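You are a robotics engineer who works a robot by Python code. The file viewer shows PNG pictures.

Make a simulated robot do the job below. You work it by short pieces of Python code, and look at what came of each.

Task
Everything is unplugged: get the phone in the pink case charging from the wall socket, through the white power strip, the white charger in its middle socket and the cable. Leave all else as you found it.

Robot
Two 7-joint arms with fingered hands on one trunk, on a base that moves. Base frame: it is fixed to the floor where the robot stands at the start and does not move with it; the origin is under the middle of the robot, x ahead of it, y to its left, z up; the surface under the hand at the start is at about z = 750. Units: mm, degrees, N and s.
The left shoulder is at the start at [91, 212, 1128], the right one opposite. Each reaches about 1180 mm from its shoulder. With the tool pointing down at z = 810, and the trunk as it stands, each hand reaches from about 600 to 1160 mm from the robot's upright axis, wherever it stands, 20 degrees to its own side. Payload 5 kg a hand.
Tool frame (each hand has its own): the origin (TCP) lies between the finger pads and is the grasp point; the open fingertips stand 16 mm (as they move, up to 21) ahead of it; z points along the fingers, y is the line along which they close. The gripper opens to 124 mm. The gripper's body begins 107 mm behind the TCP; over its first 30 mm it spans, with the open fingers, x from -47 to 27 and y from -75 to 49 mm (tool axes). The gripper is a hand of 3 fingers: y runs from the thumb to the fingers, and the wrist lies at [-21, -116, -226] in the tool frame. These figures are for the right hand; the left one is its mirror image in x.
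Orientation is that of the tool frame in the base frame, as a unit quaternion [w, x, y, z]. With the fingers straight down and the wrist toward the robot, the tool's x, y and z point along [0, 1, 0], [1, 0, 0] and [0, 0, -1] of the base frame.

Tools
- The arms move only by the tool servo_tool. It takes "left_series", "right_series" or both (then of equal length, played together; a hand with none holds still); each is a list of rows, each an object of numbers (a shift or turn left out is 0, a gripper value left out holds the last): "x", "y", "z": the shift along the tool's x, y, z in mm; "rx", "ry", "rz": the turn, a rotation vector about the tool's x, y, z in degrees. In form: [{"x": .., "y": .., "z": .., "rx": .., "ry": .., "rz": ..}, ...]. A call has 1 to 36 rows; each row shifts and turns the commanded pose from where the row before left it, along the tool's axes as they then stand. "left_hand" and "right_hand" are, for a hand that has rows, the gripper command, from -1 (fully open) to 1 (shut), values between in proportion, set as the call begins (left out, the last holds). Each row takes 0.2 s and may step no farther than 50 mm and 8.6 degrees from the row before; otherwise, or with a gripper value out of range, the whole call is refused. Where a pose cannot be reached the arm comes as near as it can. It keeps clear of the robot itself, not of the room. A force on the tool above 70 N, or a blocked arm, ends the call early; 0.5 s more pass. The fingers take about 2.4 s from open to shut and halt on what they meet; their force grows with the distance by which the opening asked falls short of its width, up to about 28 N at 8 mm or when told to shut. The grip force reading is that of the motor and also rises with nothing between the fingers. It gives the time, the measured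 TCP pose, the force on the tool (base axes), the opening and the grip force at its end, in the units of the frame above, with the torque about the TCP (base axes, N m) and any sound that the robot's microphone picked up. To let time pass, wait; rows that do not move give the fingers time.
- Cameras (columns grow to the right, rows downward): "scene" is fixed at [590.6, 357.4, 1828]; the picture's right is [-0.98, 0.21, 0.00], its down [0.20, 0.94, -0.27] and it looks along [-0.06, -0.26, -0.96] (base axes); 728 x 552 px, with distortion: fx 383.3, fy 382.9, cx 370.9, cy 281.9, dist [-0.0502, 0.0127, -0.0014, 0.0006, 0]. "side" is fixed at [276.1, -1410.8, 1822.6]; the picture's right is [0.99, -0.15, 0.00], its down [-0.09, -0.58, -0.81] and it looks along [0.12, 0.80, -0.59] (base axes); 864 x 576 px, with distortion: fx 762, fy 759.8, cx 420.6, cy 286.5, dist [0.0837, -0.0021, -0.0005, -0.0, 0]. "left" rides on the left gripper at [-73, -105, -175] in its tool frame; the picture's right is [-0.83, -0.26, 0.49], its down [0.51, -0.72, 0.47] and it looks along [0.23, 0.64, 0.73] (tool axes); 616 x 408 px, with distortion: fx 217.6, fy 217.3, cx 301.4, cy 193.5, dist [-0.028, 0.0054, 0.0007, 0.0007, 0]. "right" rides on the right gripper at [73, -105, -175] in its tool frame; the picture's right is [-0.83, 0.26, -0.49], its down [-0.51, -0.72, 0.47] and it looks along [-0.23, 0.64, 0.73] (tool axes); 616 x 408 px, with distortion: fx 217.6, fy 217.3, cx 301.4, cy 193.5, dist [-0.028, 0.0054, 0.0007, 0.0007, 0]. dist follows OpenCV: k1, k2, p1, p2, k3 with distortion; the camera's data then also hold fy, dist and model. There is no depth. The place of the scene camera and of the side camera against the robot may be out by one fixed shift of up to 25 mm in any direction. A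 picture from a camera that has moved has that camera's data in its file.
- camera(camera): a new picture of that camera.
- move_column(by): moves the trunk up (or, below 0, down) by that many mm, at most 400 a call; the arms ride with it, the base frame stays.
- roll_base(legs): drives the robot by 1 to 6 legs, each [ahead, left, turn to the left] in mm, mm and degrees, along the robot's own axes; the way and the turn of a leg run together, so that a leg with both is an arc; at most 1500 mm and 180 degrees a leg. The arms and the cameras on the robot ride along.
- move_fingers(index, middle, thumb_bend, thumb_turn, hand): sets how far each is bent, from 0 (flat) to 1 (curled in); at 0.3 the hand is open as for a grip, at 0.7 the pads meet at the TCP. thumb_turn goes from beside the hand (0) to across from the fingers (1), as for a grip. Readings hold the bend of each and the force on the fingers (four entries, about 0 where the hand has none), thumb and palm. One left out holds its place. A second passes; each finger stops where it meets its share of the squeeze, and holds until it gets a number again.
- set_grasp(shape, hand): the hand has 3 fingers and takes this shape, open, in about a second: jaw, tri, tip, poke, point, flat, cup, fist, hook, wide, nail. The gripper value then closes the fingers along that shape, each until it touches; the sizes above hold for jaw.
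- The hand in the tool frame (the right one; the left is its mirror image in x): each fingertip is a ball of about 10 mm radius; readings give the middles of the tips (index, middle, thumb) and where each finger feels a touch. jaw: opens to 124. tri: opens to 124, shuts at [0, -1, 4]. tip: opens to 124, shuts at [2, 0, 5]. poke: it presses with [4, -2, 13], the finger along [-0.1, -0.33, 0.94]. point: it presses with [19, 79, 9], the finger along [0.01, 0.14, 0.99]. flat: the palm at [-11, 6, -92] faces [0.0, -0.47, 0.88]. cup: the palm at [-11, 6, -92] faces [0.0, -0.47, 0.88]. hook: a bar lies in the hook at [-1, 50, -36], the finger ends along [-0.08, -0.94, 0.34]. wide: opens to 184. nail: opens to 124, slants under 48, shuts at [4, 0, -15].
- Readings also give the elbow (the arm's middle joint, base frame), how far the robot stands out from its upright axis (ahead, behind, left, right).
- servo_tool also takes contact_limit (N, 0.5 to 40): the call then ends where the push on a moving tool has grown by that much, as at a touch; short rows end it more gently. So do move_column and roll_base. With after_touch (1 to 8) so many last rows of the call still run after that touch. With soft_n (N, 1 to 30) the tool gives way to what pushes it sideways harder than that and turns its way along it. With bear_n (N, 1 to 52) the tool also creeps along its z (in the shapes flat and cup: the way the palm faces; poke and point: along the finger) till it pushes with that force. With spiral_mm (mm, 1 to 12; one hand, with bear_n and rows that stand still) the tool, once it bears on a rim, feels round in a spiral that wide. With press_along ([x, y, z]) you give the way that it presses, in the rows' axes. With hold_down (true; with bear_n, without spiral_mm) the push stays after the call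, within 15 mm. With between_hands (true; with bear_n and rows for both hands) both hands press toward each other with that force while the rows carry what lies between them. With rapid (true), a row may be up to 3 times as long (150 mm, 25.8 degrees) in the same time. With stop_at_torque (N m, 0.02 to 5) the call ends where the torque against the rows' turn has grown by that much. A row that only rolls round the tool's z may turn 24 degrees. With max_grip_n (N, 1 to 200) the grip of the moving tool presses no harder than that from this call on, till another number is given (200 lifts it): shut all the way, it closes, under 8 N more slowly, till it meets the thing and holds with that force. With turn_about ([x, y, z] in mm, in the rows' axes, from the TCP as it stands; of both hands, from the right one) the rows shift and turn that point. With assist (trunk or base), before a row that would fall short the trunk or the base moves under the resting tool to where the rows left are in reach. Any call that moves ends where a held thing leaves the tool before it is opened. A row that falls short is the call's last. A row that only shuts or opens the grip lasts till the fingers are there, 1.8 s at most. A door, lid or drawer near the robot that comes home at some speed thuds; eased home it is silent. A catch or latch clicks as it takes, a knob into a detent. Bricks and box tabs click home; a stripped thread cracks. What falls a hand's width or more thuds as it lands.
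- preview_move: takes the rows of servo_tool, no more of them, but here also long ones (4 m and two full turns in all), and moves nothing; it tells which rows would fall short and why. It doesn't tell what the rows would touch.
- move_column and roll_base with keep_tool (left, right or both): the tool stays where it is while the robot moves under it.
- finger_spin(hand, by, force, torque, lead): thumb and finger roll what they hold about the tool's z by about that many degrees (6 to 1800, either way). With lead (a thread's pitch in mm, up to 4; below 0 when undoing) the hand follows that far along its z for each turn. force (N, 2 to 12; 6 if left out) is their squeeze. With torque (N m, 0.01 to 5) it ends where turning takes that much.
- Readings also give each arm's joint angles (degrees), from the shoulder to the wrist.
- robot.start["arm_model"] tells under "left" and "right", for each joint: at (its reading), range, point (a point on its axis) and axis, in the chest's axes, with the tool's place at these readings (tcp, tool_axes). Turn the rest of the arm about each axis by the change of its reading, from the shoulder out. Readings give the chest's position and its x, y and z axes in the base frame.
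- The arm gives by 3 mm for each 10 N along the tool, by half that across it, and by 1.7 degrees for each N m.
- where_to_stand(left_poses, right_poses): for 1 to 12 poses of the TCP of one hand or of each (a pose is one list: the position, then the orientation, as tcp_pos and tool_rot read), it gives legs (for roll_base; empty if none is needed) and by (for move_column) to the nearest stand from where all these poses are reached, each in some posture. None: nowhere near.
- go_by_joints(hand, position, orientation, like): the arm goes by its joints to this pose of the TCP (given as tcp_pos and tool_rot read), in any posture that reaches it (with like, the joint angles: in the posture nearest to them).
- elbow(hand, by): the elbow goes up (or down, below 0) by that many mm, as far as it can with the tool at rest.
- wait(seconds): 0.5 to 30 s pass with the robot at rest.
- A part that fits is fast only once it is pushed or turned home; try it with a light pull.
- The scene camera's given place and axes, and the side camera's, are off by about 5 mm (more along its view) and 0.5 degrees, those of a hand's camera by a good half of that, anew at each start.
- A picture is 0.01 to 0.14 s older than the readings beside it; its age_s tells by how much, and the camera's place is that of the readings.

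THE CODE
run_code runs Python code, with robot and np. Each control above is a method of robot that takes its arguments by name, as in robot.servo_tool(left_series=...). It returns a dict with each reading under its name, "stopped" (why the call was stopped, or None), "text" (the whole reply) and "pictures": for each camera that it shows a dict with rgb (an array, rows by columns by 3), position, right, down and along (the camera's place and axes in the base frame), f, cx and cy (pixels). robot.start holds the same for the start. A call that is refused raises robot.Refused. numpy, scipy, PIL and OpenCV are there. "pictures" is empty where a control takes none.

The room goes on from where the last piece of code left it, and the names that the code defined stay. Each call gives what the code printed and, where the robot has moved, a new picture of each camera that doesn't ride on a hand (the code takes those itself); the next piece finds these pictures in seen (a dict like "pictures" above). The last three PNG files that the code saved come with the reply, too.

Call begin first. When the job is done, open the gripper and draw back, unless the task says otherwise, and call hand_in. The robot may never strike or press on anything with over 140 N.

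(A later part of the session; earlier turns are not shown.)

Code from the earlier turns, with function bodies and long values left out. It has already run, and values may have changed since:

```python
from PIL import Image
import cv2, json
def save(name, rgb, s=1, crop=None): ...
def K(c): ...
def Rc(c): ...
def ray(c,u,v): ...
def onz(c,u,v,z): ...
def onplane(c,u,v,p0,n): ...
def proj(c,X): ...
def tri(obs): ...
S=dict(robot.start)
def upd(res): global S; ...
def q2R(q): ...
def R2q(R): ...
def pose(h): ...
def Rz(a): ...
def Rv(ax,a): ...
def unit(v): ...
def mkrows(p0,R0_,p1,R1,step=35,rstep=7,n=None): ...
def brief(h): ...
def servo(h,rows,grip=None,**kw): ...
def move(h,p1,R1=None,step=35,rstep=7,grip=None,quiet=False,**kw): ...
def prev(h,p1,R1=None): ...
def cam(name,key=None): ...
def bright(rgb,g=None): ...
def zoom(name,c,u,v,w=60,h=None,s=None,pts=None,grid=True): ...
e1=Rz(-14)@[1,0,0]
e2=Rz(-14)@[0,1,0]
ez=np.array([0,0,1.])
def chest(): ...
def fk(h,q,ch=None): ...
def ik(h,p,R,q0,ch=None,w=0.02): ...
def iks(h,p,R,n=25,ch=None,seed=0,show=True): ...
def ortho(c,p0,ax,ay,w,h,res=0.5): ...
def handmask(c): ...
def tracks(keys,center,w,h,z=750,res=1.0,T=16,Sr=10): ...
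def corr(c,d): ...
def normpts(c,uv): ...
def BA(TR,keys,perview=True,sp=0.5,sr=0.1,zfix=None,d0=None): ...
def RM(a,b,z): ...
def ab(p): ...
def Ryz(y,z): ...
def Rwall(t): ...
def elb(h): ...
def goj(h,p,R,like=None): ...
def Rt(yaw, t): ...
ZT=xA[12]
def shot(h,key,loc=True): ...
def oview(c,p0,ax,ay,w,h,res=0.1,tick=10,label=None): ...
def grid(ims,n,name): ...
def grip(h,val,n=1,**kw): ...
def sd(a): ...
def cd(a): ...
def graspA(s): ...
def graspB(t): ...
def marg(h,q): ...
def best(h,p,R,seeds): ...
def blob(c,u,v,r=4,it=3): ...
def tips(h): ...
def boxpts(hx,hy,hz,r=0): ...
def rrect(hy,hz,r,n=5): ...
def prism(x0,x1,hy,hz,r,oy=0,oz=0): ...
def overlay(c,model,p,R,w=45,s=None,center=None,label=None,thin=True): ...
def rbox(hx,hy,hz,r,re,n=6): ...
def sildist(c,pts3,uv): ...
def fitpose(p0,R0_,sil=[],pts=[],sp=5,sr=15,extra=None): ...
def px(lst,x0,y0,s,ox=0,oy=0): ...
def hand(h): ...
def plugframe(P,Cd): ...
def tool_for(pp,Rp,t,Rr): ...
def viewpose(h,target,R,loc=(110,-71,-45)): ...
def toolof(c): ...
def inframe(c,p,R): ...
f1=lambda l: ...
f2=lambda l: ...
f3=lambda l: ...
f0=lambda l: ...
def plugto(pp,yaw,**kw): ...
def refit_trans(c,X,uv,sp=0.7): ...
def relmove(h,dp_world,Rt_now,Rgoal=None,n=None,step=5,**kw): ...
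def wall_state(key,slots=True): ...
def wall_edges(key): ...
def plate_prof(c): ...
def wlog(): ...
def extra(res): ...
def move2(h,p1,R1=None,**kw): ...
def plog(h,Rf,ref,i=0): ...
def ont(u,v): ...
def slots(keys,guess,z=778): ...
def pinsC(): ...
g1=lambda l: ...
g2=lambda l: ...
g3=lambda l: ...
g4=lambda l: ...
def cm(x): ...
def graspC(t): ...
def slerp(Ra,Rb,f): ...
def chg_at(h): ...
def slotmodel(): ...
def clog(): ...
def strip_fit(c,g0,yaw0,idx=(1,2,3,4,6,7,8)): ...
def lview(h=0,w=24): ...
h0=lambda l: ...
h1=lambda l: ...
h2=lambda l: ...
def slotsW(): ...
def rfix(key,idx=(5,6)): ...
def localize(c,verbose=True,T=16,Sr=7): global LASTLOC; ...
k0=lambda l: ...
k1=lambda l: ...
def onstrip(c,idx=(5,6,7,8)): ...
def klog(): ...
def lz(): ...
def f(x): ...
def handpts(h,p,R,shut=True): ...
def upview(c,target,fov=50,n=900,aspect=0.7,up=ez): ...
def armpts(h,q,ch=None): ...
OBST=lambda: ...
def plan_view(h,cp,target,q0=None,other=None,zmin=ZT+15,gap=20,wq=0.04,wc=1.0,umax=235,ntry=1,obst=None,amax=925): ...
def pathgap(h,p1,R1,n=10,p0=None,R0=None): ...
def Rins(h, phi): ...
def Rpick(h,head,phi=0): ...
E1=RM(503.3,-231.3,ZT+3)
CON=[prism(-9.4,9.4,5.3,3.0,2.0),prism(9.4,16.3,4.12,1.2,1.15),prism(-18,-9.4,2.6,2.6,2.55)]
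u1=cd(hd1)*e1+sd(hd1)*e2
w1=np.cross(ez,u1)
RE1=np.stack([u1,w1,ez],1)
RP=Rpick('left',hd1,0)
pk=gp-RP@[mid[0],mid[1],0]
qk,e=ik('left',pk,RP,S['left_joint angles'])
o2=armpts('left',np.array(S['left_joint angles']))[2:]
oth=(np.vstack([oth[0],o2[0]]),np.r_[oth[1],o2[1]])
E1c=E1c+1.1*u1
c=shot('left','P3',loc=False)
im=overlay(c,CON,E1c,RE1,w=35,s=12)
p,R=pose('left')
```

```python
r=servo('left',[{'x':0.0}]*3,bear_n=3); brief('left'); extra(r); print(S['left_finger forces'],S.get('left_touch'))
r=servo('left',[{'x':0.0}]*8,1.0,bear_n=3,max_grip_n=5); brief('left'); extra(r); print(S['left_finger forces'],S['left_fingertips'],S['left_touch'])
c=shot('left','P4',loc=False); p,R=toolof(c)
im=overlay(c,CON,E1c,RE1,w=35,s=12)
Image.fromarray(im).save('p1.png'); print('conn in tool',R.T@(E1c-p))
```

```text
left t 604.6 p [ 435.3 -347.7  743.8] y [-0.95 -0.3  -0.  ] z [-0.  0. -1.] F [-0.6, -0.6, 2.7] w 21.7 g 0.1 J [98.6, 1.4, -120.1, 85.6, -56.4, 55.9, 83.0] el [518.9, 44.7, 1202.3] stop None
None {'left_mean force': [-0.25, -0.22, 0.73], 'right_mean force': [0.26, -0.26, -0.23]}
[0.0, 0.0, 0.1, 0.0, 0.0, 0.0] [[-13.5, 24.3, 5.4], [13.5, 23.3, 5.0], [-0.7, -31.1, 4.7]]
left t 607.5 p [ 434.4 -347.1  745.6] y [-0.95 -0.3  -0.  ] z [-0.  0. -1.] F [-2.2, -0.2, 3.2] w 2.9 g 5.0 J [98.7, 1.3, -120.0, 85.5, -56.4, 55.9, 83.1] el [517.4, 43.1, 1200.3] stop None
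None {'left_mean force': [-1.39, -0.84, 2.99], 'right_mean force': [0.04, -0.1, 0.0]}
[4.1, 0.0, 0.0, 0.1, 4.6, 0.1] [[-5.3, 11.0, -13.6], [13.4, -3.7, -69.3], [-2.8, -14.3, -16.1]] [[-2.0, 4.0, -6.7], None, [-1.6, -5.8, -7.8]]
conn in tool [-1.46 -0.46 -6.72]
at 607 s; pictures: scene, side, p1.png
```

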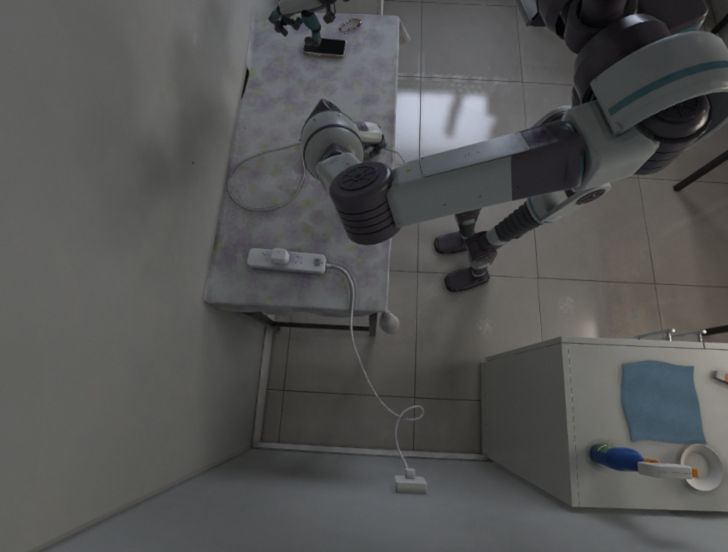

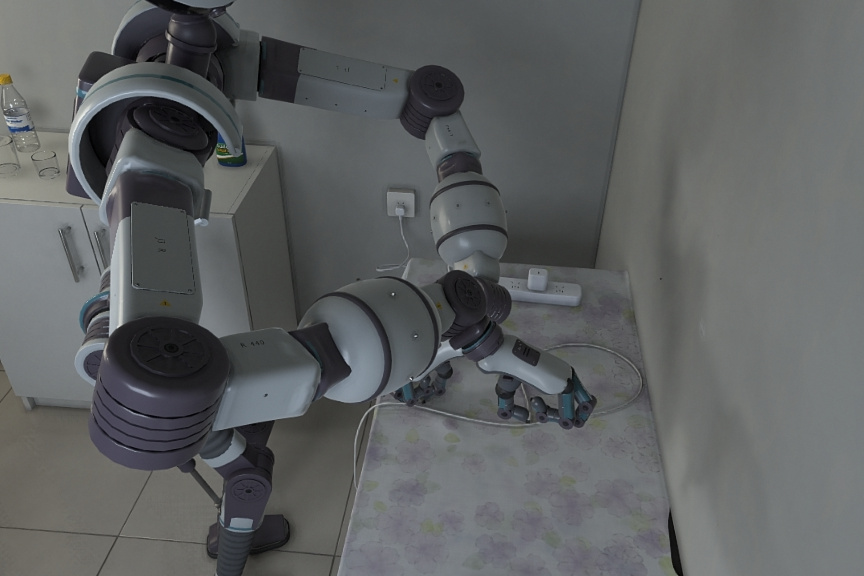

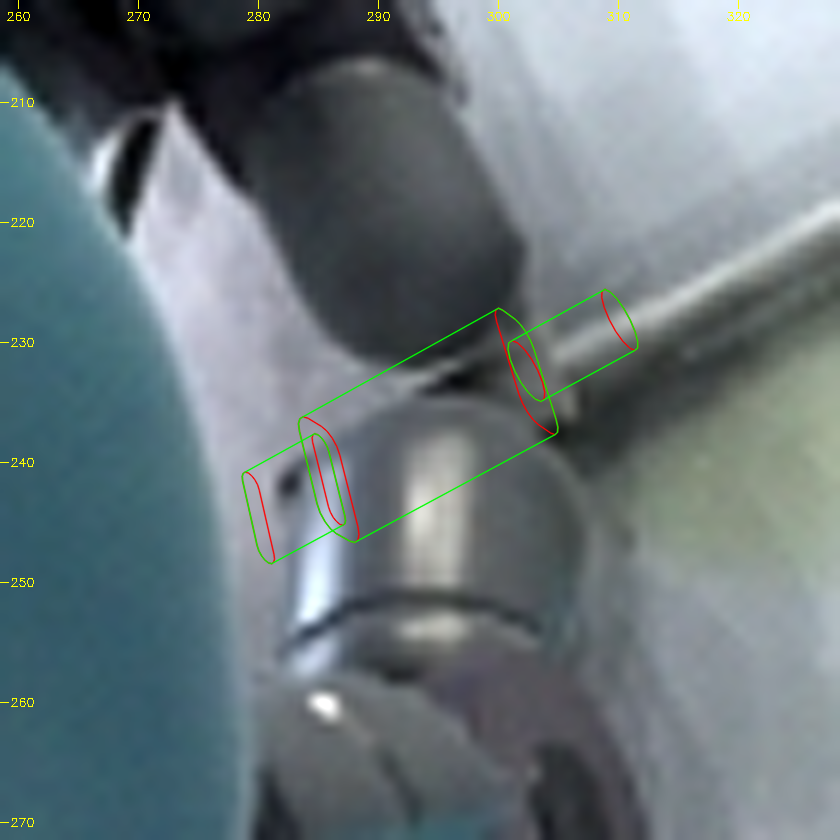

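```python
r=servo('left',[{'z':-4},{'z':-6},{'z':-8},{'z':-8}]); brief('left'); print(S['left_finger forces'],S['left_fingertips'],S['left_touch'])
c=shot('left','P5',loc=False); p,R=toolof(c)
tcon=np.array([-2.5,-1,-8.]); Rcon=np.diag([1,-1,-1.])
im=overlay(c,CON,p+R@tcon,R@Rcon,w=35,s=12)
Image.fromarray(im).save('p1.png'); save('p2.png',bright(c['rgb']),2)
```

```text
left t 608.6 p [ 434.7 -347.4  772.6] y [-0.95 -0.3  -0.  ] z [ 0.  0. -1.] F [0.1, -0.3, 0.0] w 2.4 g 4.4 J [100.8, 2.1, -119.1, 88.1, -55.9, 56.3, 84.5] el [519.4, 51.0, 1222.0] stop None
[4.1, 0.1, 0.1, 0.1, 5.0, 0.1] [[-5.3, 11.0, -13.6], [13.4, -3.7, -69.3], [-2.8, -14.3, -16.1]] [[-3.0, 3.5, -7.4], None, [-2.9, -6.5, -7.1]]
at 609 s; pictures: scene, side, p1.png, p2.png
```

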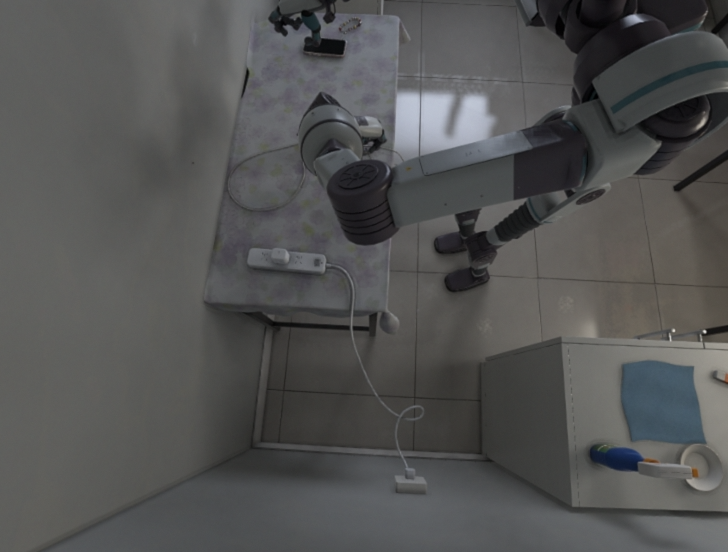

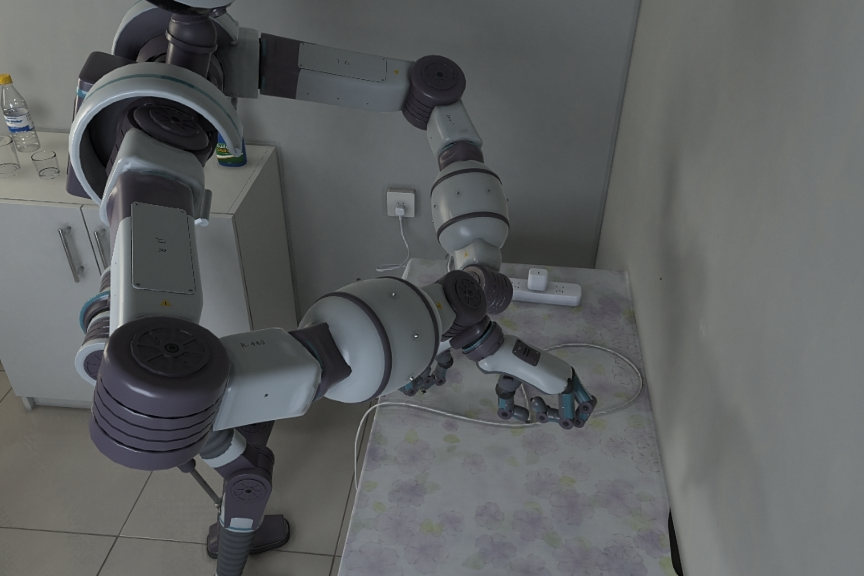

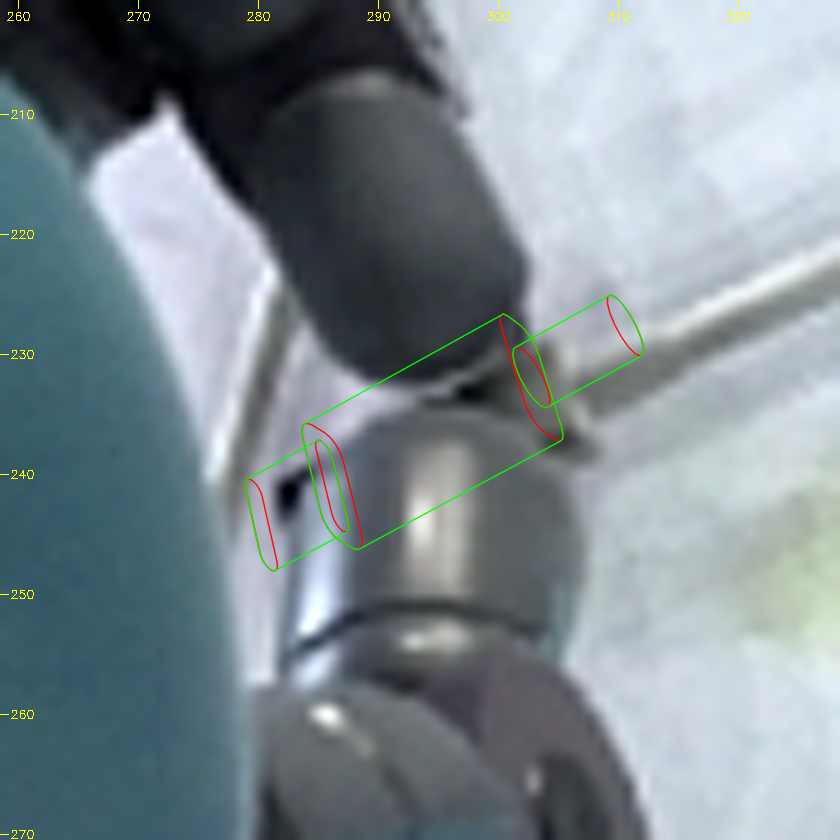

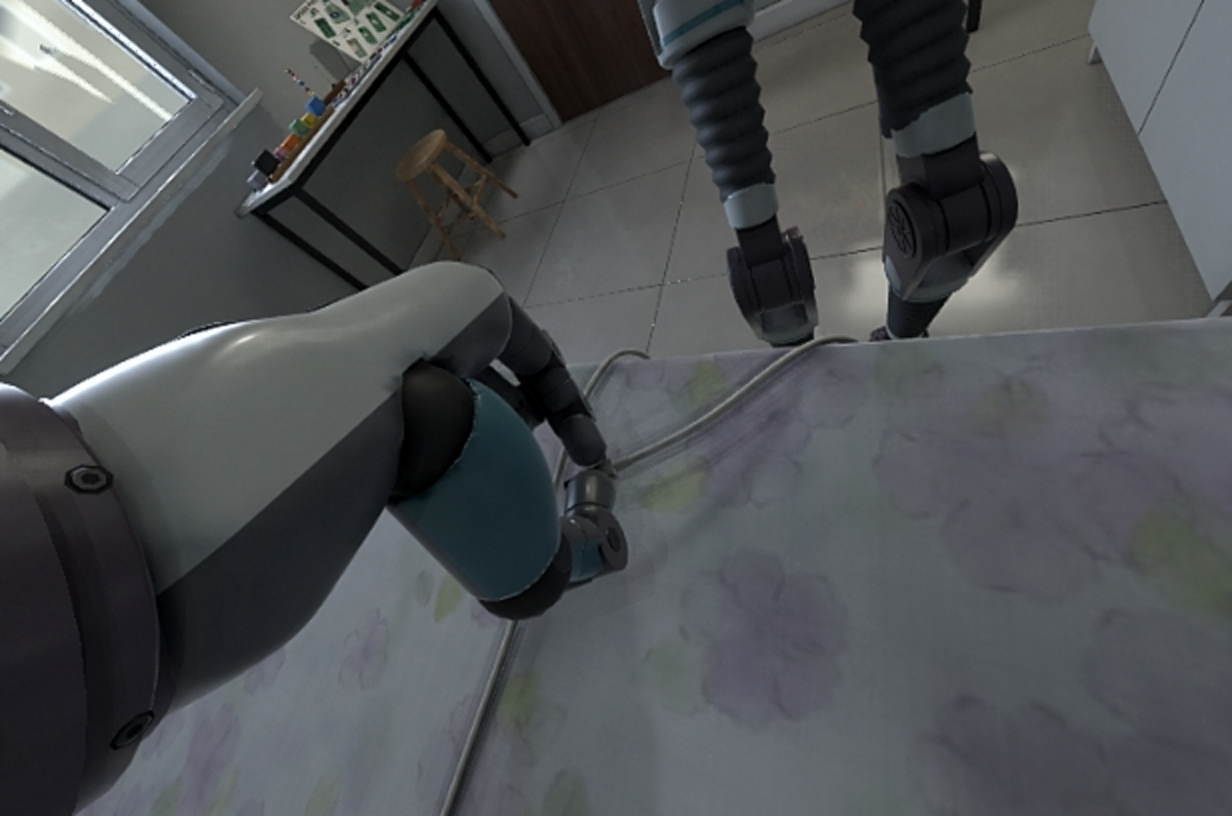

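```python
grip('left',1.0,4,max_grip_n=10); print(S['left_finger forces'],S['left_fingertips'],S['left_touch'])
c=shot('left','P6',loc=False); p,R=toolof(c); im1=overlay(c,CON,p+R@tcon,R@Rcon,w=30,s=12)
p,R=pose('left'); move('left',p+95*ez+20*e1,R,step=12); print(S['left_finger forces'],S['left_fingertips'],S['left_touch'])
c=shot('left','P7',loc=False); p,R=toolof(c); im2=overlay(c,CON,p+R@tcon,R@Rcon,w=30,s=12)
grid([im1,im2],2,'p1.png')
tg=p+R@tcon
for d in [95*u1-25*ez, 70*u1-65*w1-30*ez]:
    pR,RR,qR=plan_view('right',tg+d,tg,q0=[75,60,-90,110,20,-30,50],ntry=6,gap=25,zmin=ZT+25)
    pathgap('right',pR,RR)
```

```text
[8.7, 0.0, 0.0, 0.1, 10.5, 0.1] [[-5.3, 11.0, -13.6], [12.7, -3.9, -69.7], [-2.8, -14.3, -16.1]] [[-1.7, 3.7, -7.3], None, [-2.1, -6.3, -6.5]]
left t 612.3 p [ 454.9 -351.8  866.1] y [-0.95 -0.3  -0.  ] z [ 0.  0. -1.] F [-0.1, 0.0, -0.3] w 2.4 g 10.2 J [107.4, 3.9, -114.4, 91.7, -52.1, 61.0, 87.1] el [526.5, 62.7, 1278.2] stop None
   err [ 0.79  0.44 -1.1 ] 0.11
[8.8, 0.0, 0.0, 0.0, 11.4, 0.0] [[-5.3, 11.0, -13.6], [13.4, -2.4, -71.4], [-2.8, -13.0, -15.9]] [[-1.2, 4.4, -6.9], None, [-2.7, -5.4, -6.9]]
right cost 5 camerr [-0. -0.  0.] tcp [ 639. -114.  800.] q [ 69.  55. -93.  90.  15.  43.  55.] gap 50 zmin 774 el [ 448. -644. 1113.] uv [98. 45.]
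path gap 42 zmin 774 amax 766 rot 104
right cost 4 camerr [ 0. -0.  0.] tcp [ 634. -159.  800.] q [ 50.  62. -75. 101.  34.  31.  29.] gap 25 zmin 774 el [ 365. -702. 1097.] uv [236.  89.]
path gap 25 zmin 774 amax 766 rot 89
at 612 s; pictures: scene, side, p1.png
```

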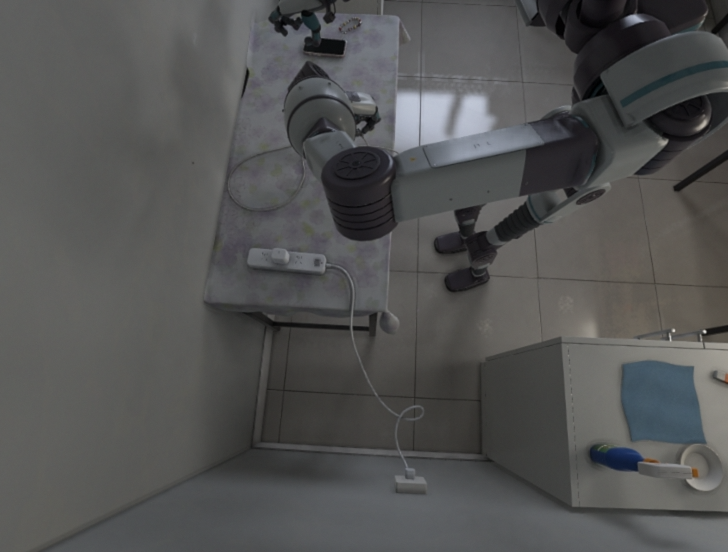

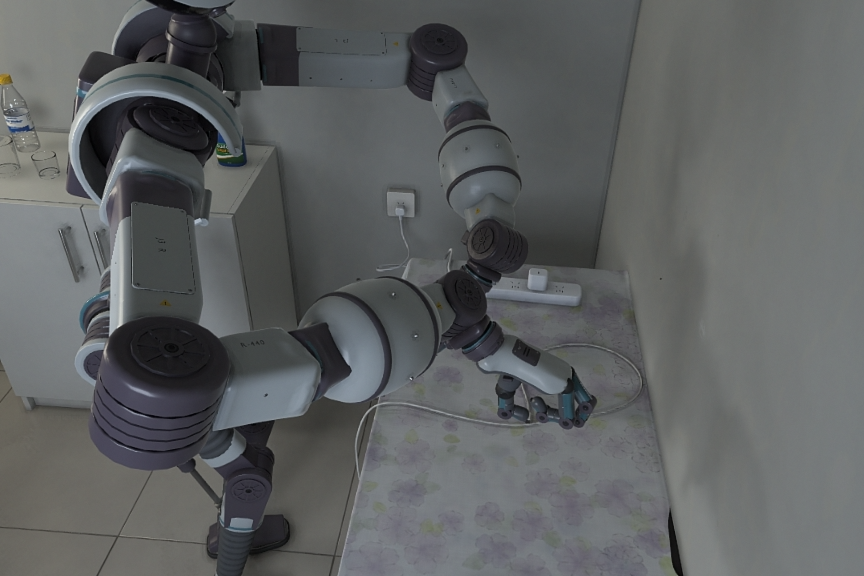

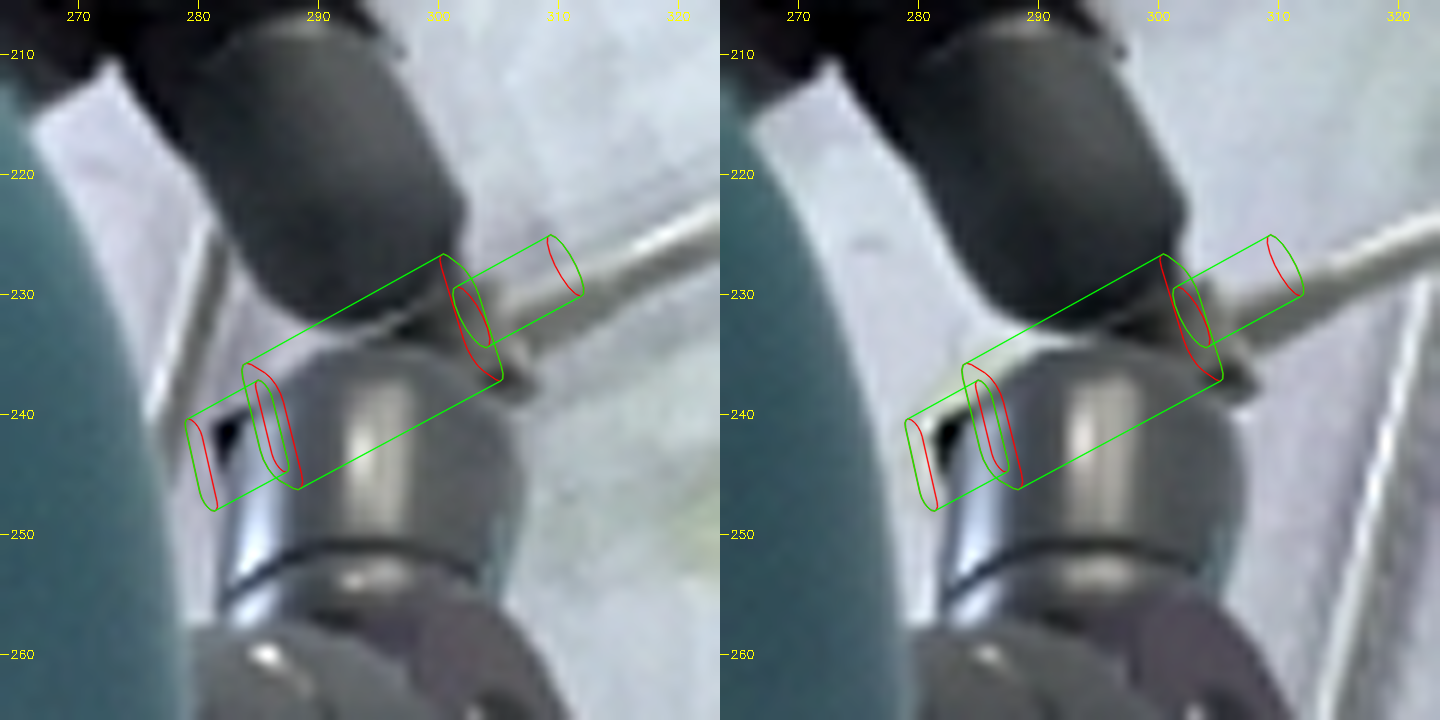

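```python
upd(robot.set_grasp(shape='tip',hand='right')); upd(robot.wait(seconds=0.8)); grip('right',0.9,4)
pR,RR,qR=plan_view('right',tg+95*u1-25*ez,tg,q0=[69,55,-93,90,15,43,55],ntry=1,gap=35,zmin=ZT+25); g=pathgap('right',pR,RR)
move('right',pR,RR,step=30); c=shot('right','W1',loc=False)
im,to,_=upview(c,tg,28,n=900); 
def drawm(im,to,model,p,R,col=(255,0,0)):
    im=im.copy()
    for part in model:
        for ring in part: cv2.polylines(im,[np.round(to(ring@R.T+p)*8).astype(np.int32)],True,col,1,cv2.LINE_AA,3)
        hull=cv2.convexHull(np.round(to(np.vstack(part)@R.T+p)*8).astype(np.int32)); cv2.polylines(im,[hull],True,(0,255,0),1,cv2.LINE_AA,3)
    return im
Image.fromarray(im).save('p1.png'); save('p2.png',bright(c['rgb']),2)
```

```text
right cost 0 camerr [-0.  0.  0.] tcp [ 638. -114.  800.] q [ 69.  55. -93.  90.  15.  43.  55.] gap 50 zmin 774 el [ 448. -644. 1112.] uv [98. 46.]
path gap 41 zmin 774 amax 766 rot 104
right t 622.1 p [ 588.2 -263.2  798.6] y [0.4  0.55 0.74] z [ 0.04  0.79 -0.61] F [0.5, -0.9, -0.2] w 5.0 g 0.0 J [36.0, 46.0, -42.0, 89.7, -32.7, 47.1, 88.8] el [173.6, -685.9, 983.8] stop None
   err [-3.6   1.57 -1.15] 0.31
at 622 s; pictures: scene, side, p1.png, p2.png
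```

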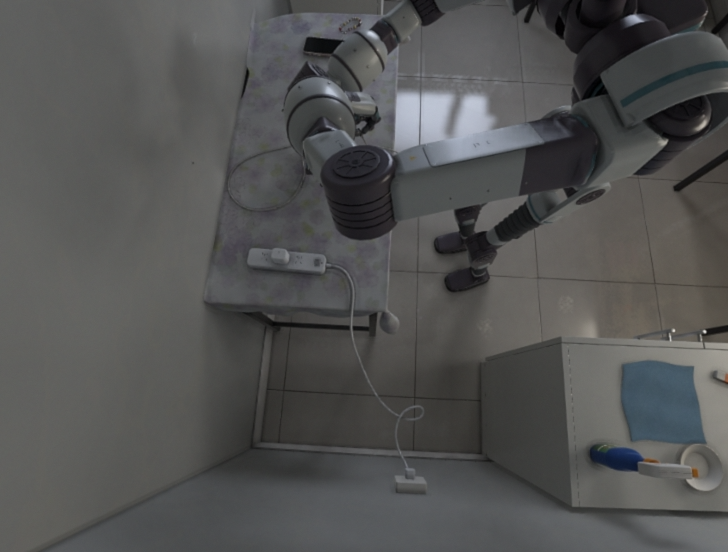

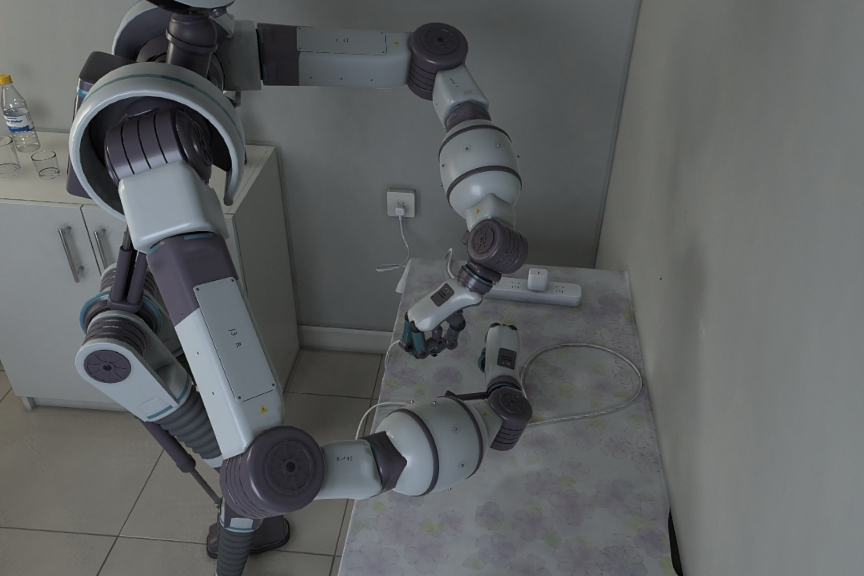

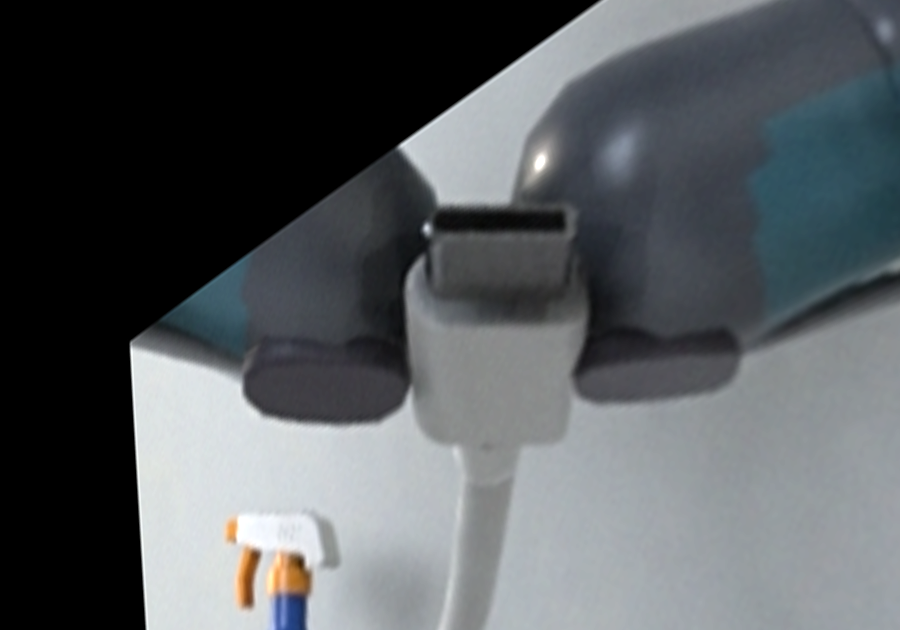

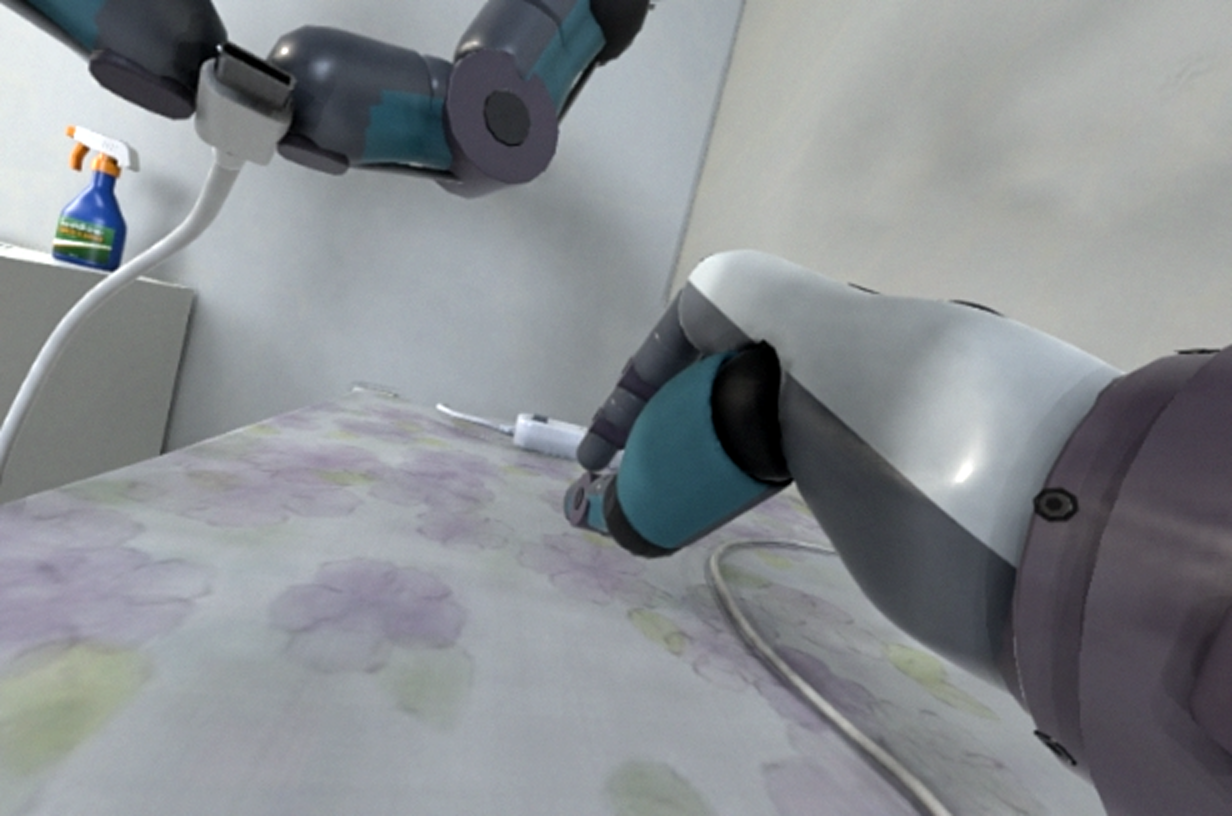

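```python
pR1,RR1=pose('right')
move('right',pR1-150*e2+40*e1+30*ez,RR1,quiet=True); brief('right')
g0=np.array([-3.5,-1,-8.])  # pinch point in the left tool
RP2=Rpick('left',-50,36); gw=RM(520,-205,ZT+6)
print(best('left',gw-RP2@g0,RP2,[S['left_joint angles']]))
pathgap('left',gw+30*ez-RP2@g0,RP2)
move('left',gw+30*ez-RP2@g0,RP2,step=15,rstep=5)
print(S['left_finger forces'],S['left_touch'])
c=shot('left','P8',loc=False); p,R=toolof(c); im1=overlay(c,CON,p+R@tcon,R@Rcon,w=30,s=12)
r=move('left',gw-4*ez-RP2@g0,RP2,step=3,contact_limit=2.5); p,R=pose('left'); print('pinch height',(p+R@g0)[2]-ZT,S['left_finger forces'],S['left_touch'])
c=shot('left','P9',loc=False); p,R=toolof(c); im2=overlay(c,CON,p+R@tcon,R@Rcon,w=30,s=12)
grid([im1,im2],2,'p1.png')
```

```text
right t 624.0 p [ 593.  -418.2  828.7] y [0.4  0.55 0.73] z [ 0.04  0.79 -0.61] F [-0.3, 1.0, 0.2] w 5.0 g 0.1 J [34.1, 54.8, -35.1, 83.4, -25.9, 60.8, 87.3] el [150.5, -734.8, 1034.1] stop None
(np.float64(33.45775179323056), array([  90.34,   22.72, -113.54,  102.22,  -67.81,   27.22,   66.18]))
path gap 101 zmin 759 amax 684 rot 37
left t 626.4 p [ 456.5 -331.6  781.3] y [-0.9  -0.44 -0.  ] z [ 0.26 -0.53 -0.81] F [-0.3, -0.2, 0.0] w 1.8 g 9.9 J [93.2, 23.2, -113.6, 105.0, -68.2, 27.1, 69.3] el [477.5, 219.5, 1167.8] stop None
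   err [-0.86  0.32  0.34] 0.1
[9.5, 0.1, 0.1, 0.0, 11.5, 0.1] [[-1.3, 4.5, -5.7], None, [-1.4, -5.4, -8.5]]
left t 629.5 p [ 458.1 -331.9  755.5] y [-0.9  -0.44  0.  ] z [ 0.26 -0.53 -0.81] F [-0.3, -0.8, 0.5] w 1.8 g 9.4 J [90.8, 22.7, -113.5, 102.6, -68.1, 27.3, 67.1] el [476.5, 220.1, 1149.6] stop stopped in row 11 (left hand): the force on the tool changed by as much as was asked; the commanded pose now lies on the row's line, as far along as the tool got
   err [0.74 0.02 8.54] 0.18
pinch height 10.56240715134652 [10.9, 0.0, 0.1, 0.1, 8.5, 0.0] [[-2.8, 2.7, -9.1], None, [-1.1, -4.8, -9.2]]
at 630 s; pictures: scene, side, p1.png
```

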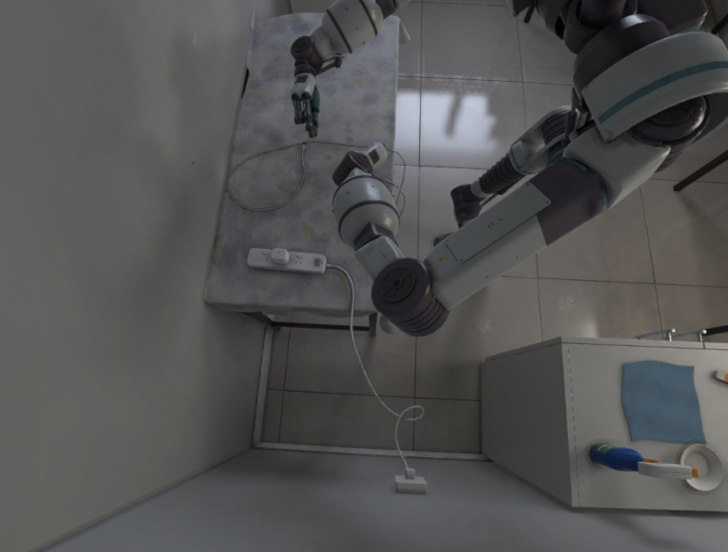

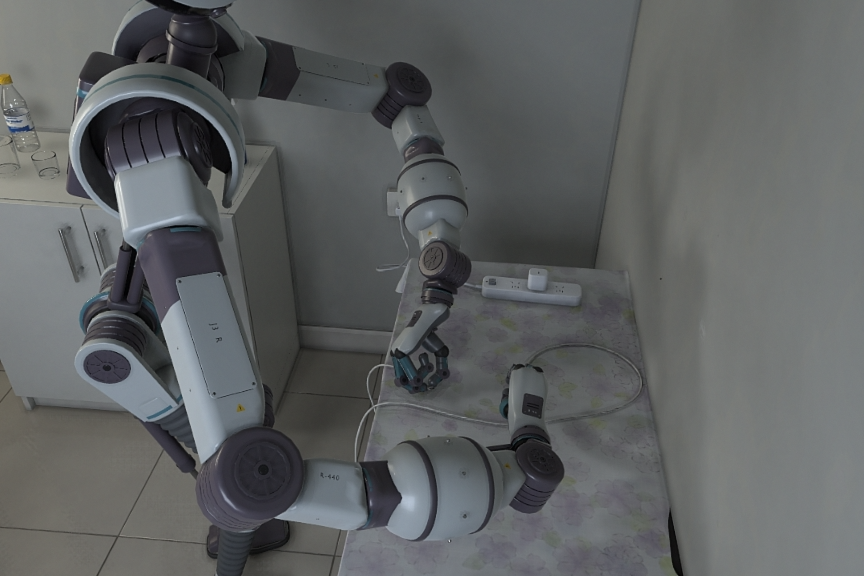

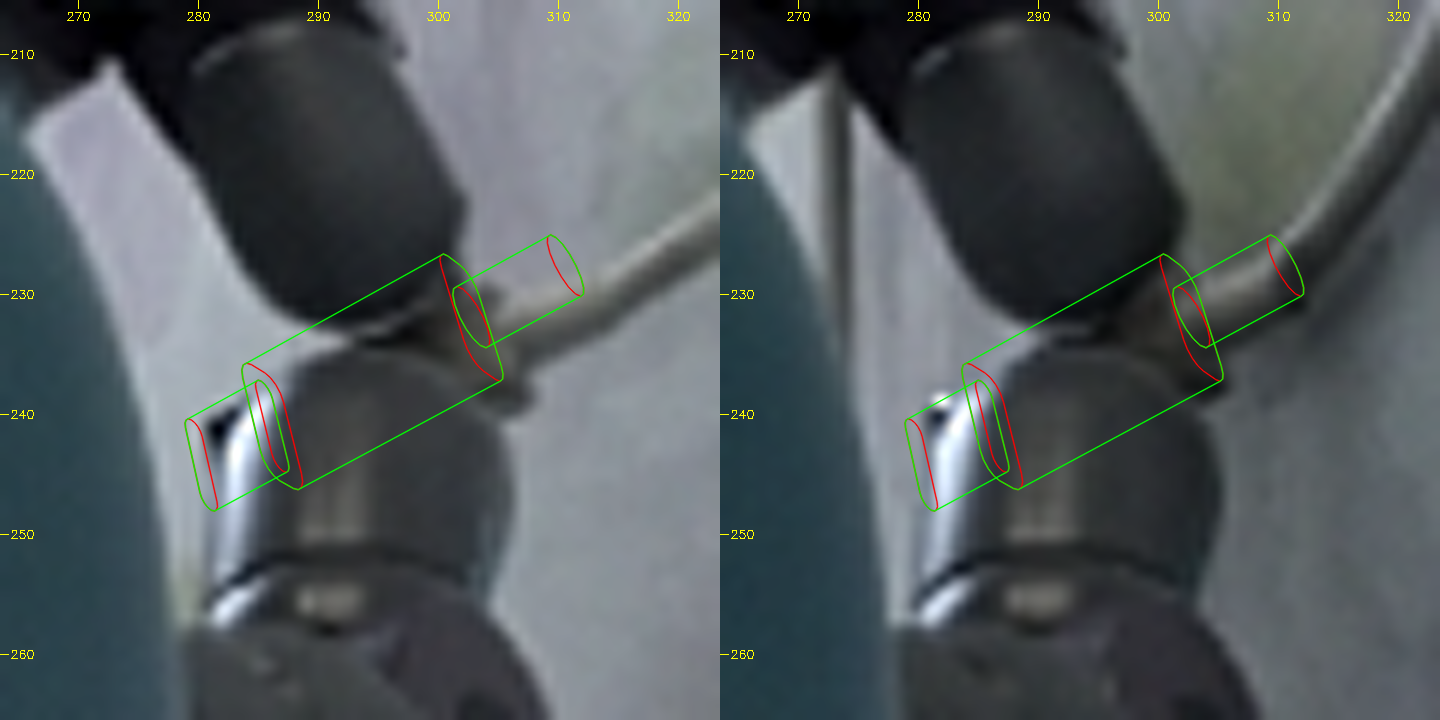

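```python
p,R=pose('left'); tg=p+R@g0; uu=cd(-50)*e1+sd(-50)*e2; ww=np.cross(ez,uu)
pR,RR,qR=plan_view('right',tg+95*uu-45*ww+28*ez,tg,ntry=4,gap=25,zmin=ZT+16); g=pathgap('right',pR,RR)
print(S['left_fingertips'])
```

```text
right cost 1 camerr [ 0. -0.  0.] tcp [595. -98. 799.] q [ 30.  41. -35.  89. -33.  59.  64.] gap 25 zmin 765 el [ 301. -603.  945.] uv [158. 236.]
path gap 25 zmin 765 amax 749 rot 25
[[-6.0, 9.5, -13.9], [13.4, -2.4, -71.4], [-1.3, -12.9, -16.0]]
at 630 s; pictures: none, as the robot has not moved
```

```python
pR,RR,qR=plan_view('right',tg+105*uu-40*ww+36*ez,tg,q0=qR,ntry=1,gap=32,zmin=ZT+22); g=pathgap('right',pR,RR)
move('right',pR+25*ez,RR,step=30,quiet=True); move('right',pR,RR,step=8,contact_limit=4); c=shot('right','W2',loc=False)
im,to,_=upview(c,tg,28,n=900); Image.fromarray(im).save('p1.png'); print(ab(c['position']))
```

```text
right cost 0 camerr [-0.  0. -0.] tcp [ 607. -103.  807.] q [ 31.  41. -35.  89. -33.  59.  64.] gap 38 zmin 774 el [ 305. -605.  949.] uv [126. 234.]
path gap 38 zmin 774 amax 749 rot 26
right t 633.2 p [ 564.8 -246.4  807. ] y [-0.01  0.51  0.86] z [ 0.19  0.84 -0.5 ] F [0.1, -0.3, 0.3] w 5.0 g 0.0 J [31.0, 41.6, -35.4, 89.0, -32.1, 58.8, 63.6] el [150.0, -661.6, 952.9] stop None
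   err [ 0.73  0.59 -0.14] 0.43
[ 554.81 -311.22  796.84]
at 633 s; pictures: scene, side, p1.png
```

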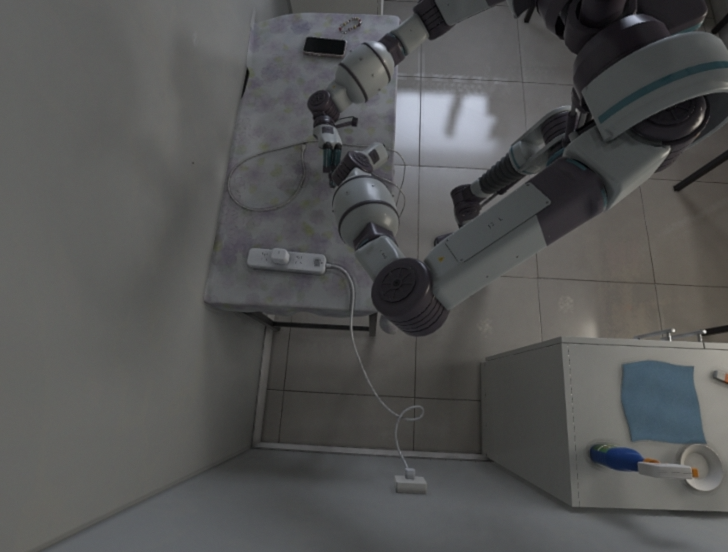

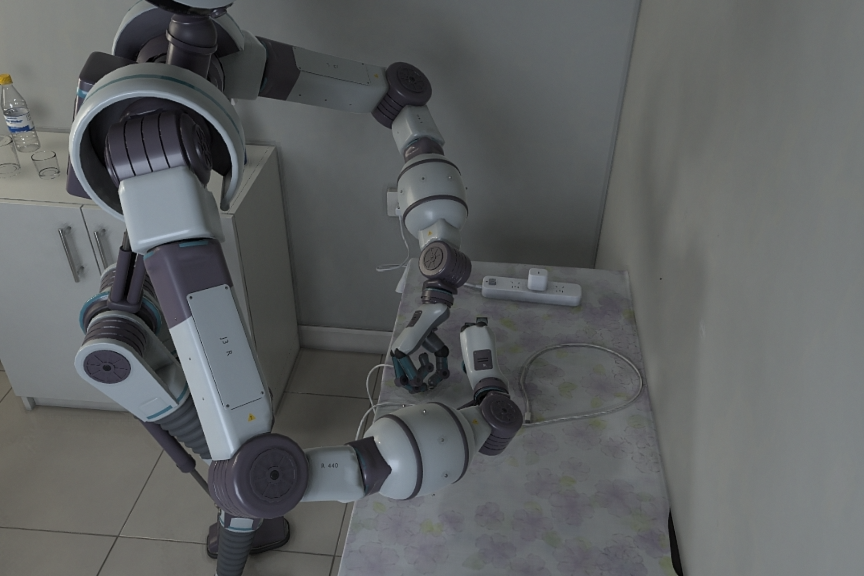

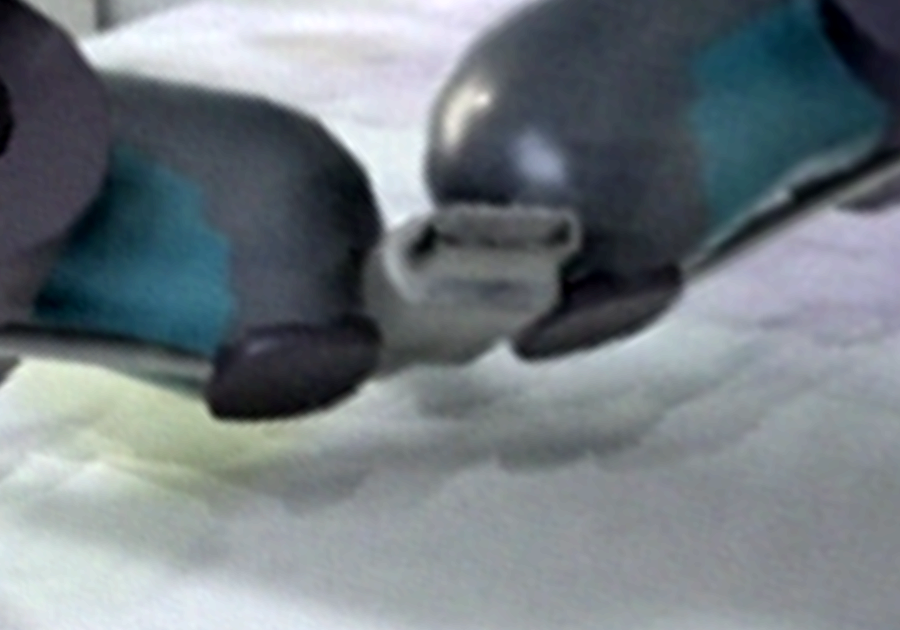

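```python
ims=[]
for i in range(2):
    p,R=pose('left'); relmove('left',-2.2*ez,R,step=1.1,contact_limit=4); p,R=pose('left')
    print('pinch height',(p+R@g0)[2]-ZT,S['left_ft_force'],S['left_finger forces'],S['left_touch'],S['left_fingertips'],S['stopped'])
    c=shot('right','W3',loc=False); im,to,_=upview(c,tg,24,n=800); ims.append(im)
grid(ims,2,'p1.png')
```

```text
pinch height 9.251256118305037 [0.9, -1.5, 2.5] [12.3, 0.1, 0.0, 0.0, 9.9, 0.0] [[-3.3, 2.3, -9.6], None, [-0.9, -5.2, -9.2]] [[-6.0, 9.5, -13.9], [13.4, -2.4, -71.4], [-2.3, -13.1, -16.4]] None
pinch height 8.151256118305014 [-1.2, -1.0, 5.4] [15.1, 0.1, 0.0, 0.0, 10.7, 0.1] [[-4.0, 2.3, -9.6], None, [-1.1, -5.6, -8.5]] [[-6.0, 9.5, -13.9], [13.4, -2.4, -71.4], [-2.7, -12.5, -16.9]] None
at 635 s; pictures: scene, side, p1.png
```

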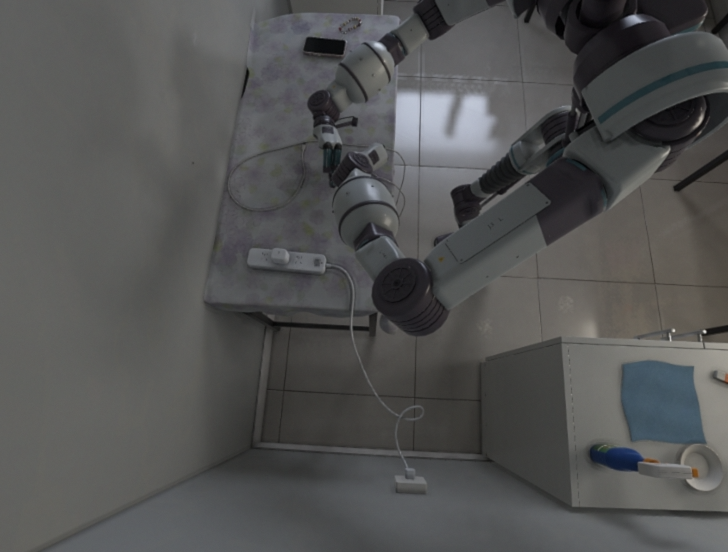

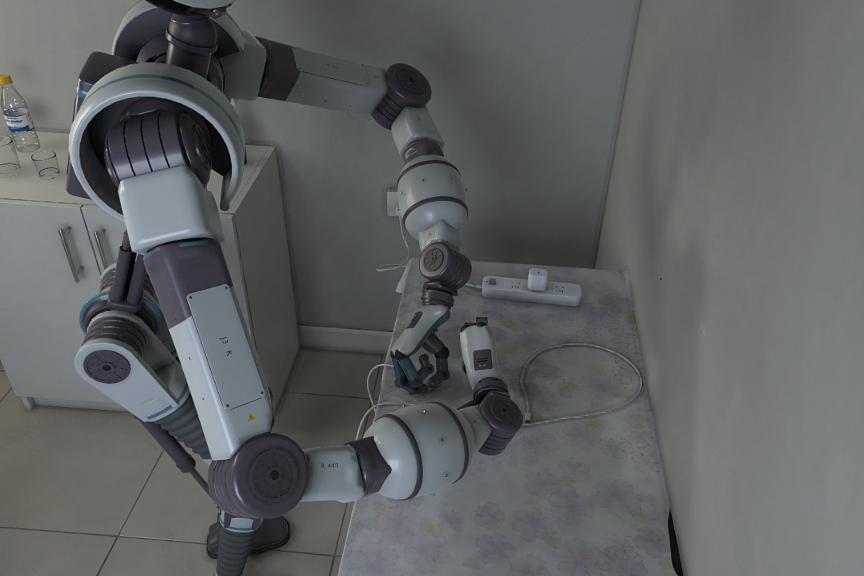

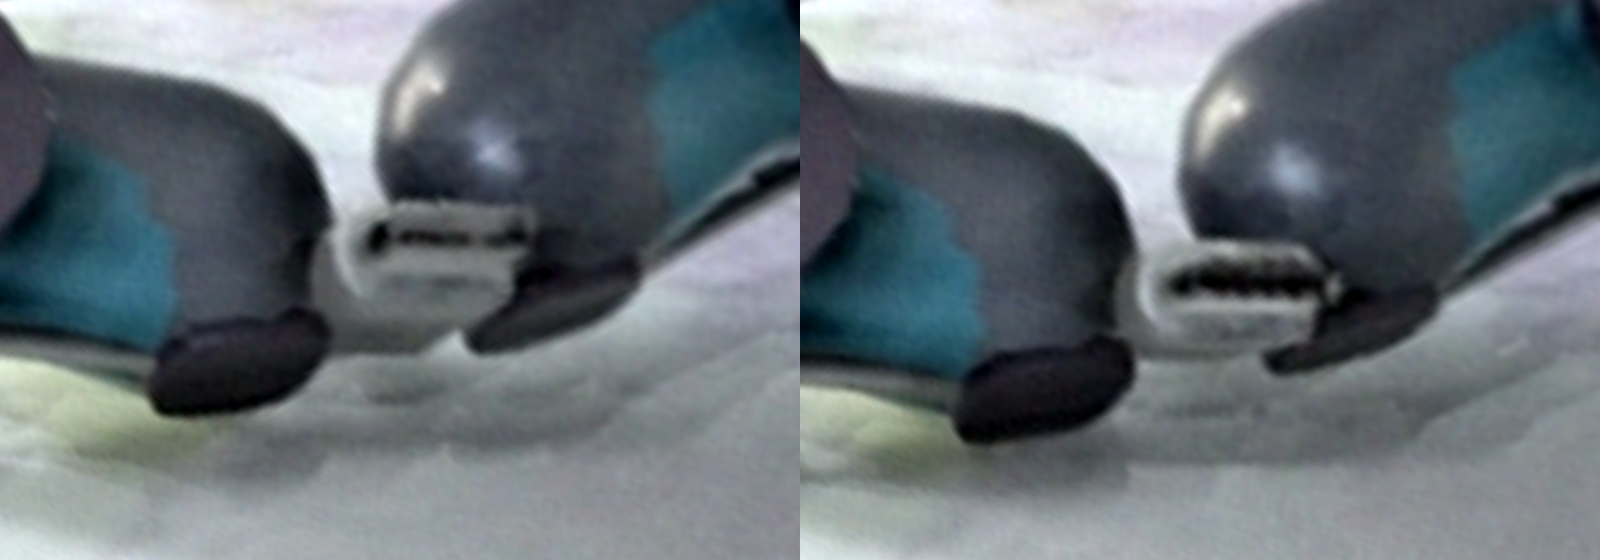

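```python
ims=[]
p,R=pose('left'); relmove('left',-1.6*ez,R,step=0.8,contact_limit=4); p,R=pose('left')
print('pinch height',(p+R@g0)[2]-ZT,S['left_ft_force'],S['left_finger forces'],S['left_touch'],S['left_fingertips'],S['stopped'])
c=shot('right','W3',loc=False); im,to,_=upview(c,tg,24,n=800); ims.append(im)
p,R=pose('left'); relmove('left',22*ez,R,step=4); p,R=pose('left')
print('pinch height',(p+R@g0)[2]-ZT,S['left_ft_force'],S['left_finger forces'],S['left_touch'],S['left_fingertips'],S['stopped'])
c=shot('right','W4',loc=False); im,to,back=upview(c,p+R@g0,24,n=800); ims.append(im)
grid(ims,2,'p1.png')
c=shot('left','P10',loc=False); p,R=toolof(c); Image.fromarray(overlay(c,CON,p+R@tcon,R@Rcon,w=30,s=12)).save('p2.png')
```

```text
pinch height 8.354241514860973 [-0.5, -1.0, 2.4] [11.8, 0.0, 0.0, 0.0, 9.5, 0.0] [[-3.9, 3.4, -10.6], None, [-1.6, -5.1, -8.9]] [[-6.0, 9.5, -13.9], [13.4, -2.4, -71.4], [-3.0, -13.5, -16.6]] stopped in row 2 (left hand): the force on the tool changed by as much as was asked; the commanded pose now lies on the row's line, as far along as the tool got
pinch height 29.237096020124113 [0.0, -0.4, 0.1] [9.2, 0.0, 0.1, 0.0, 7.9, 0.0] [[-4.2, 3.7, -8.8], None, [-1.4, -4.9, -9.3]] [[-6.0, 9.5, -13.9], [13.4, -2.4, -71.4], [-3.0, -13.5, -16.6]] None
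at 640 s; pictures: scene, side, p1.png, p2.png
```

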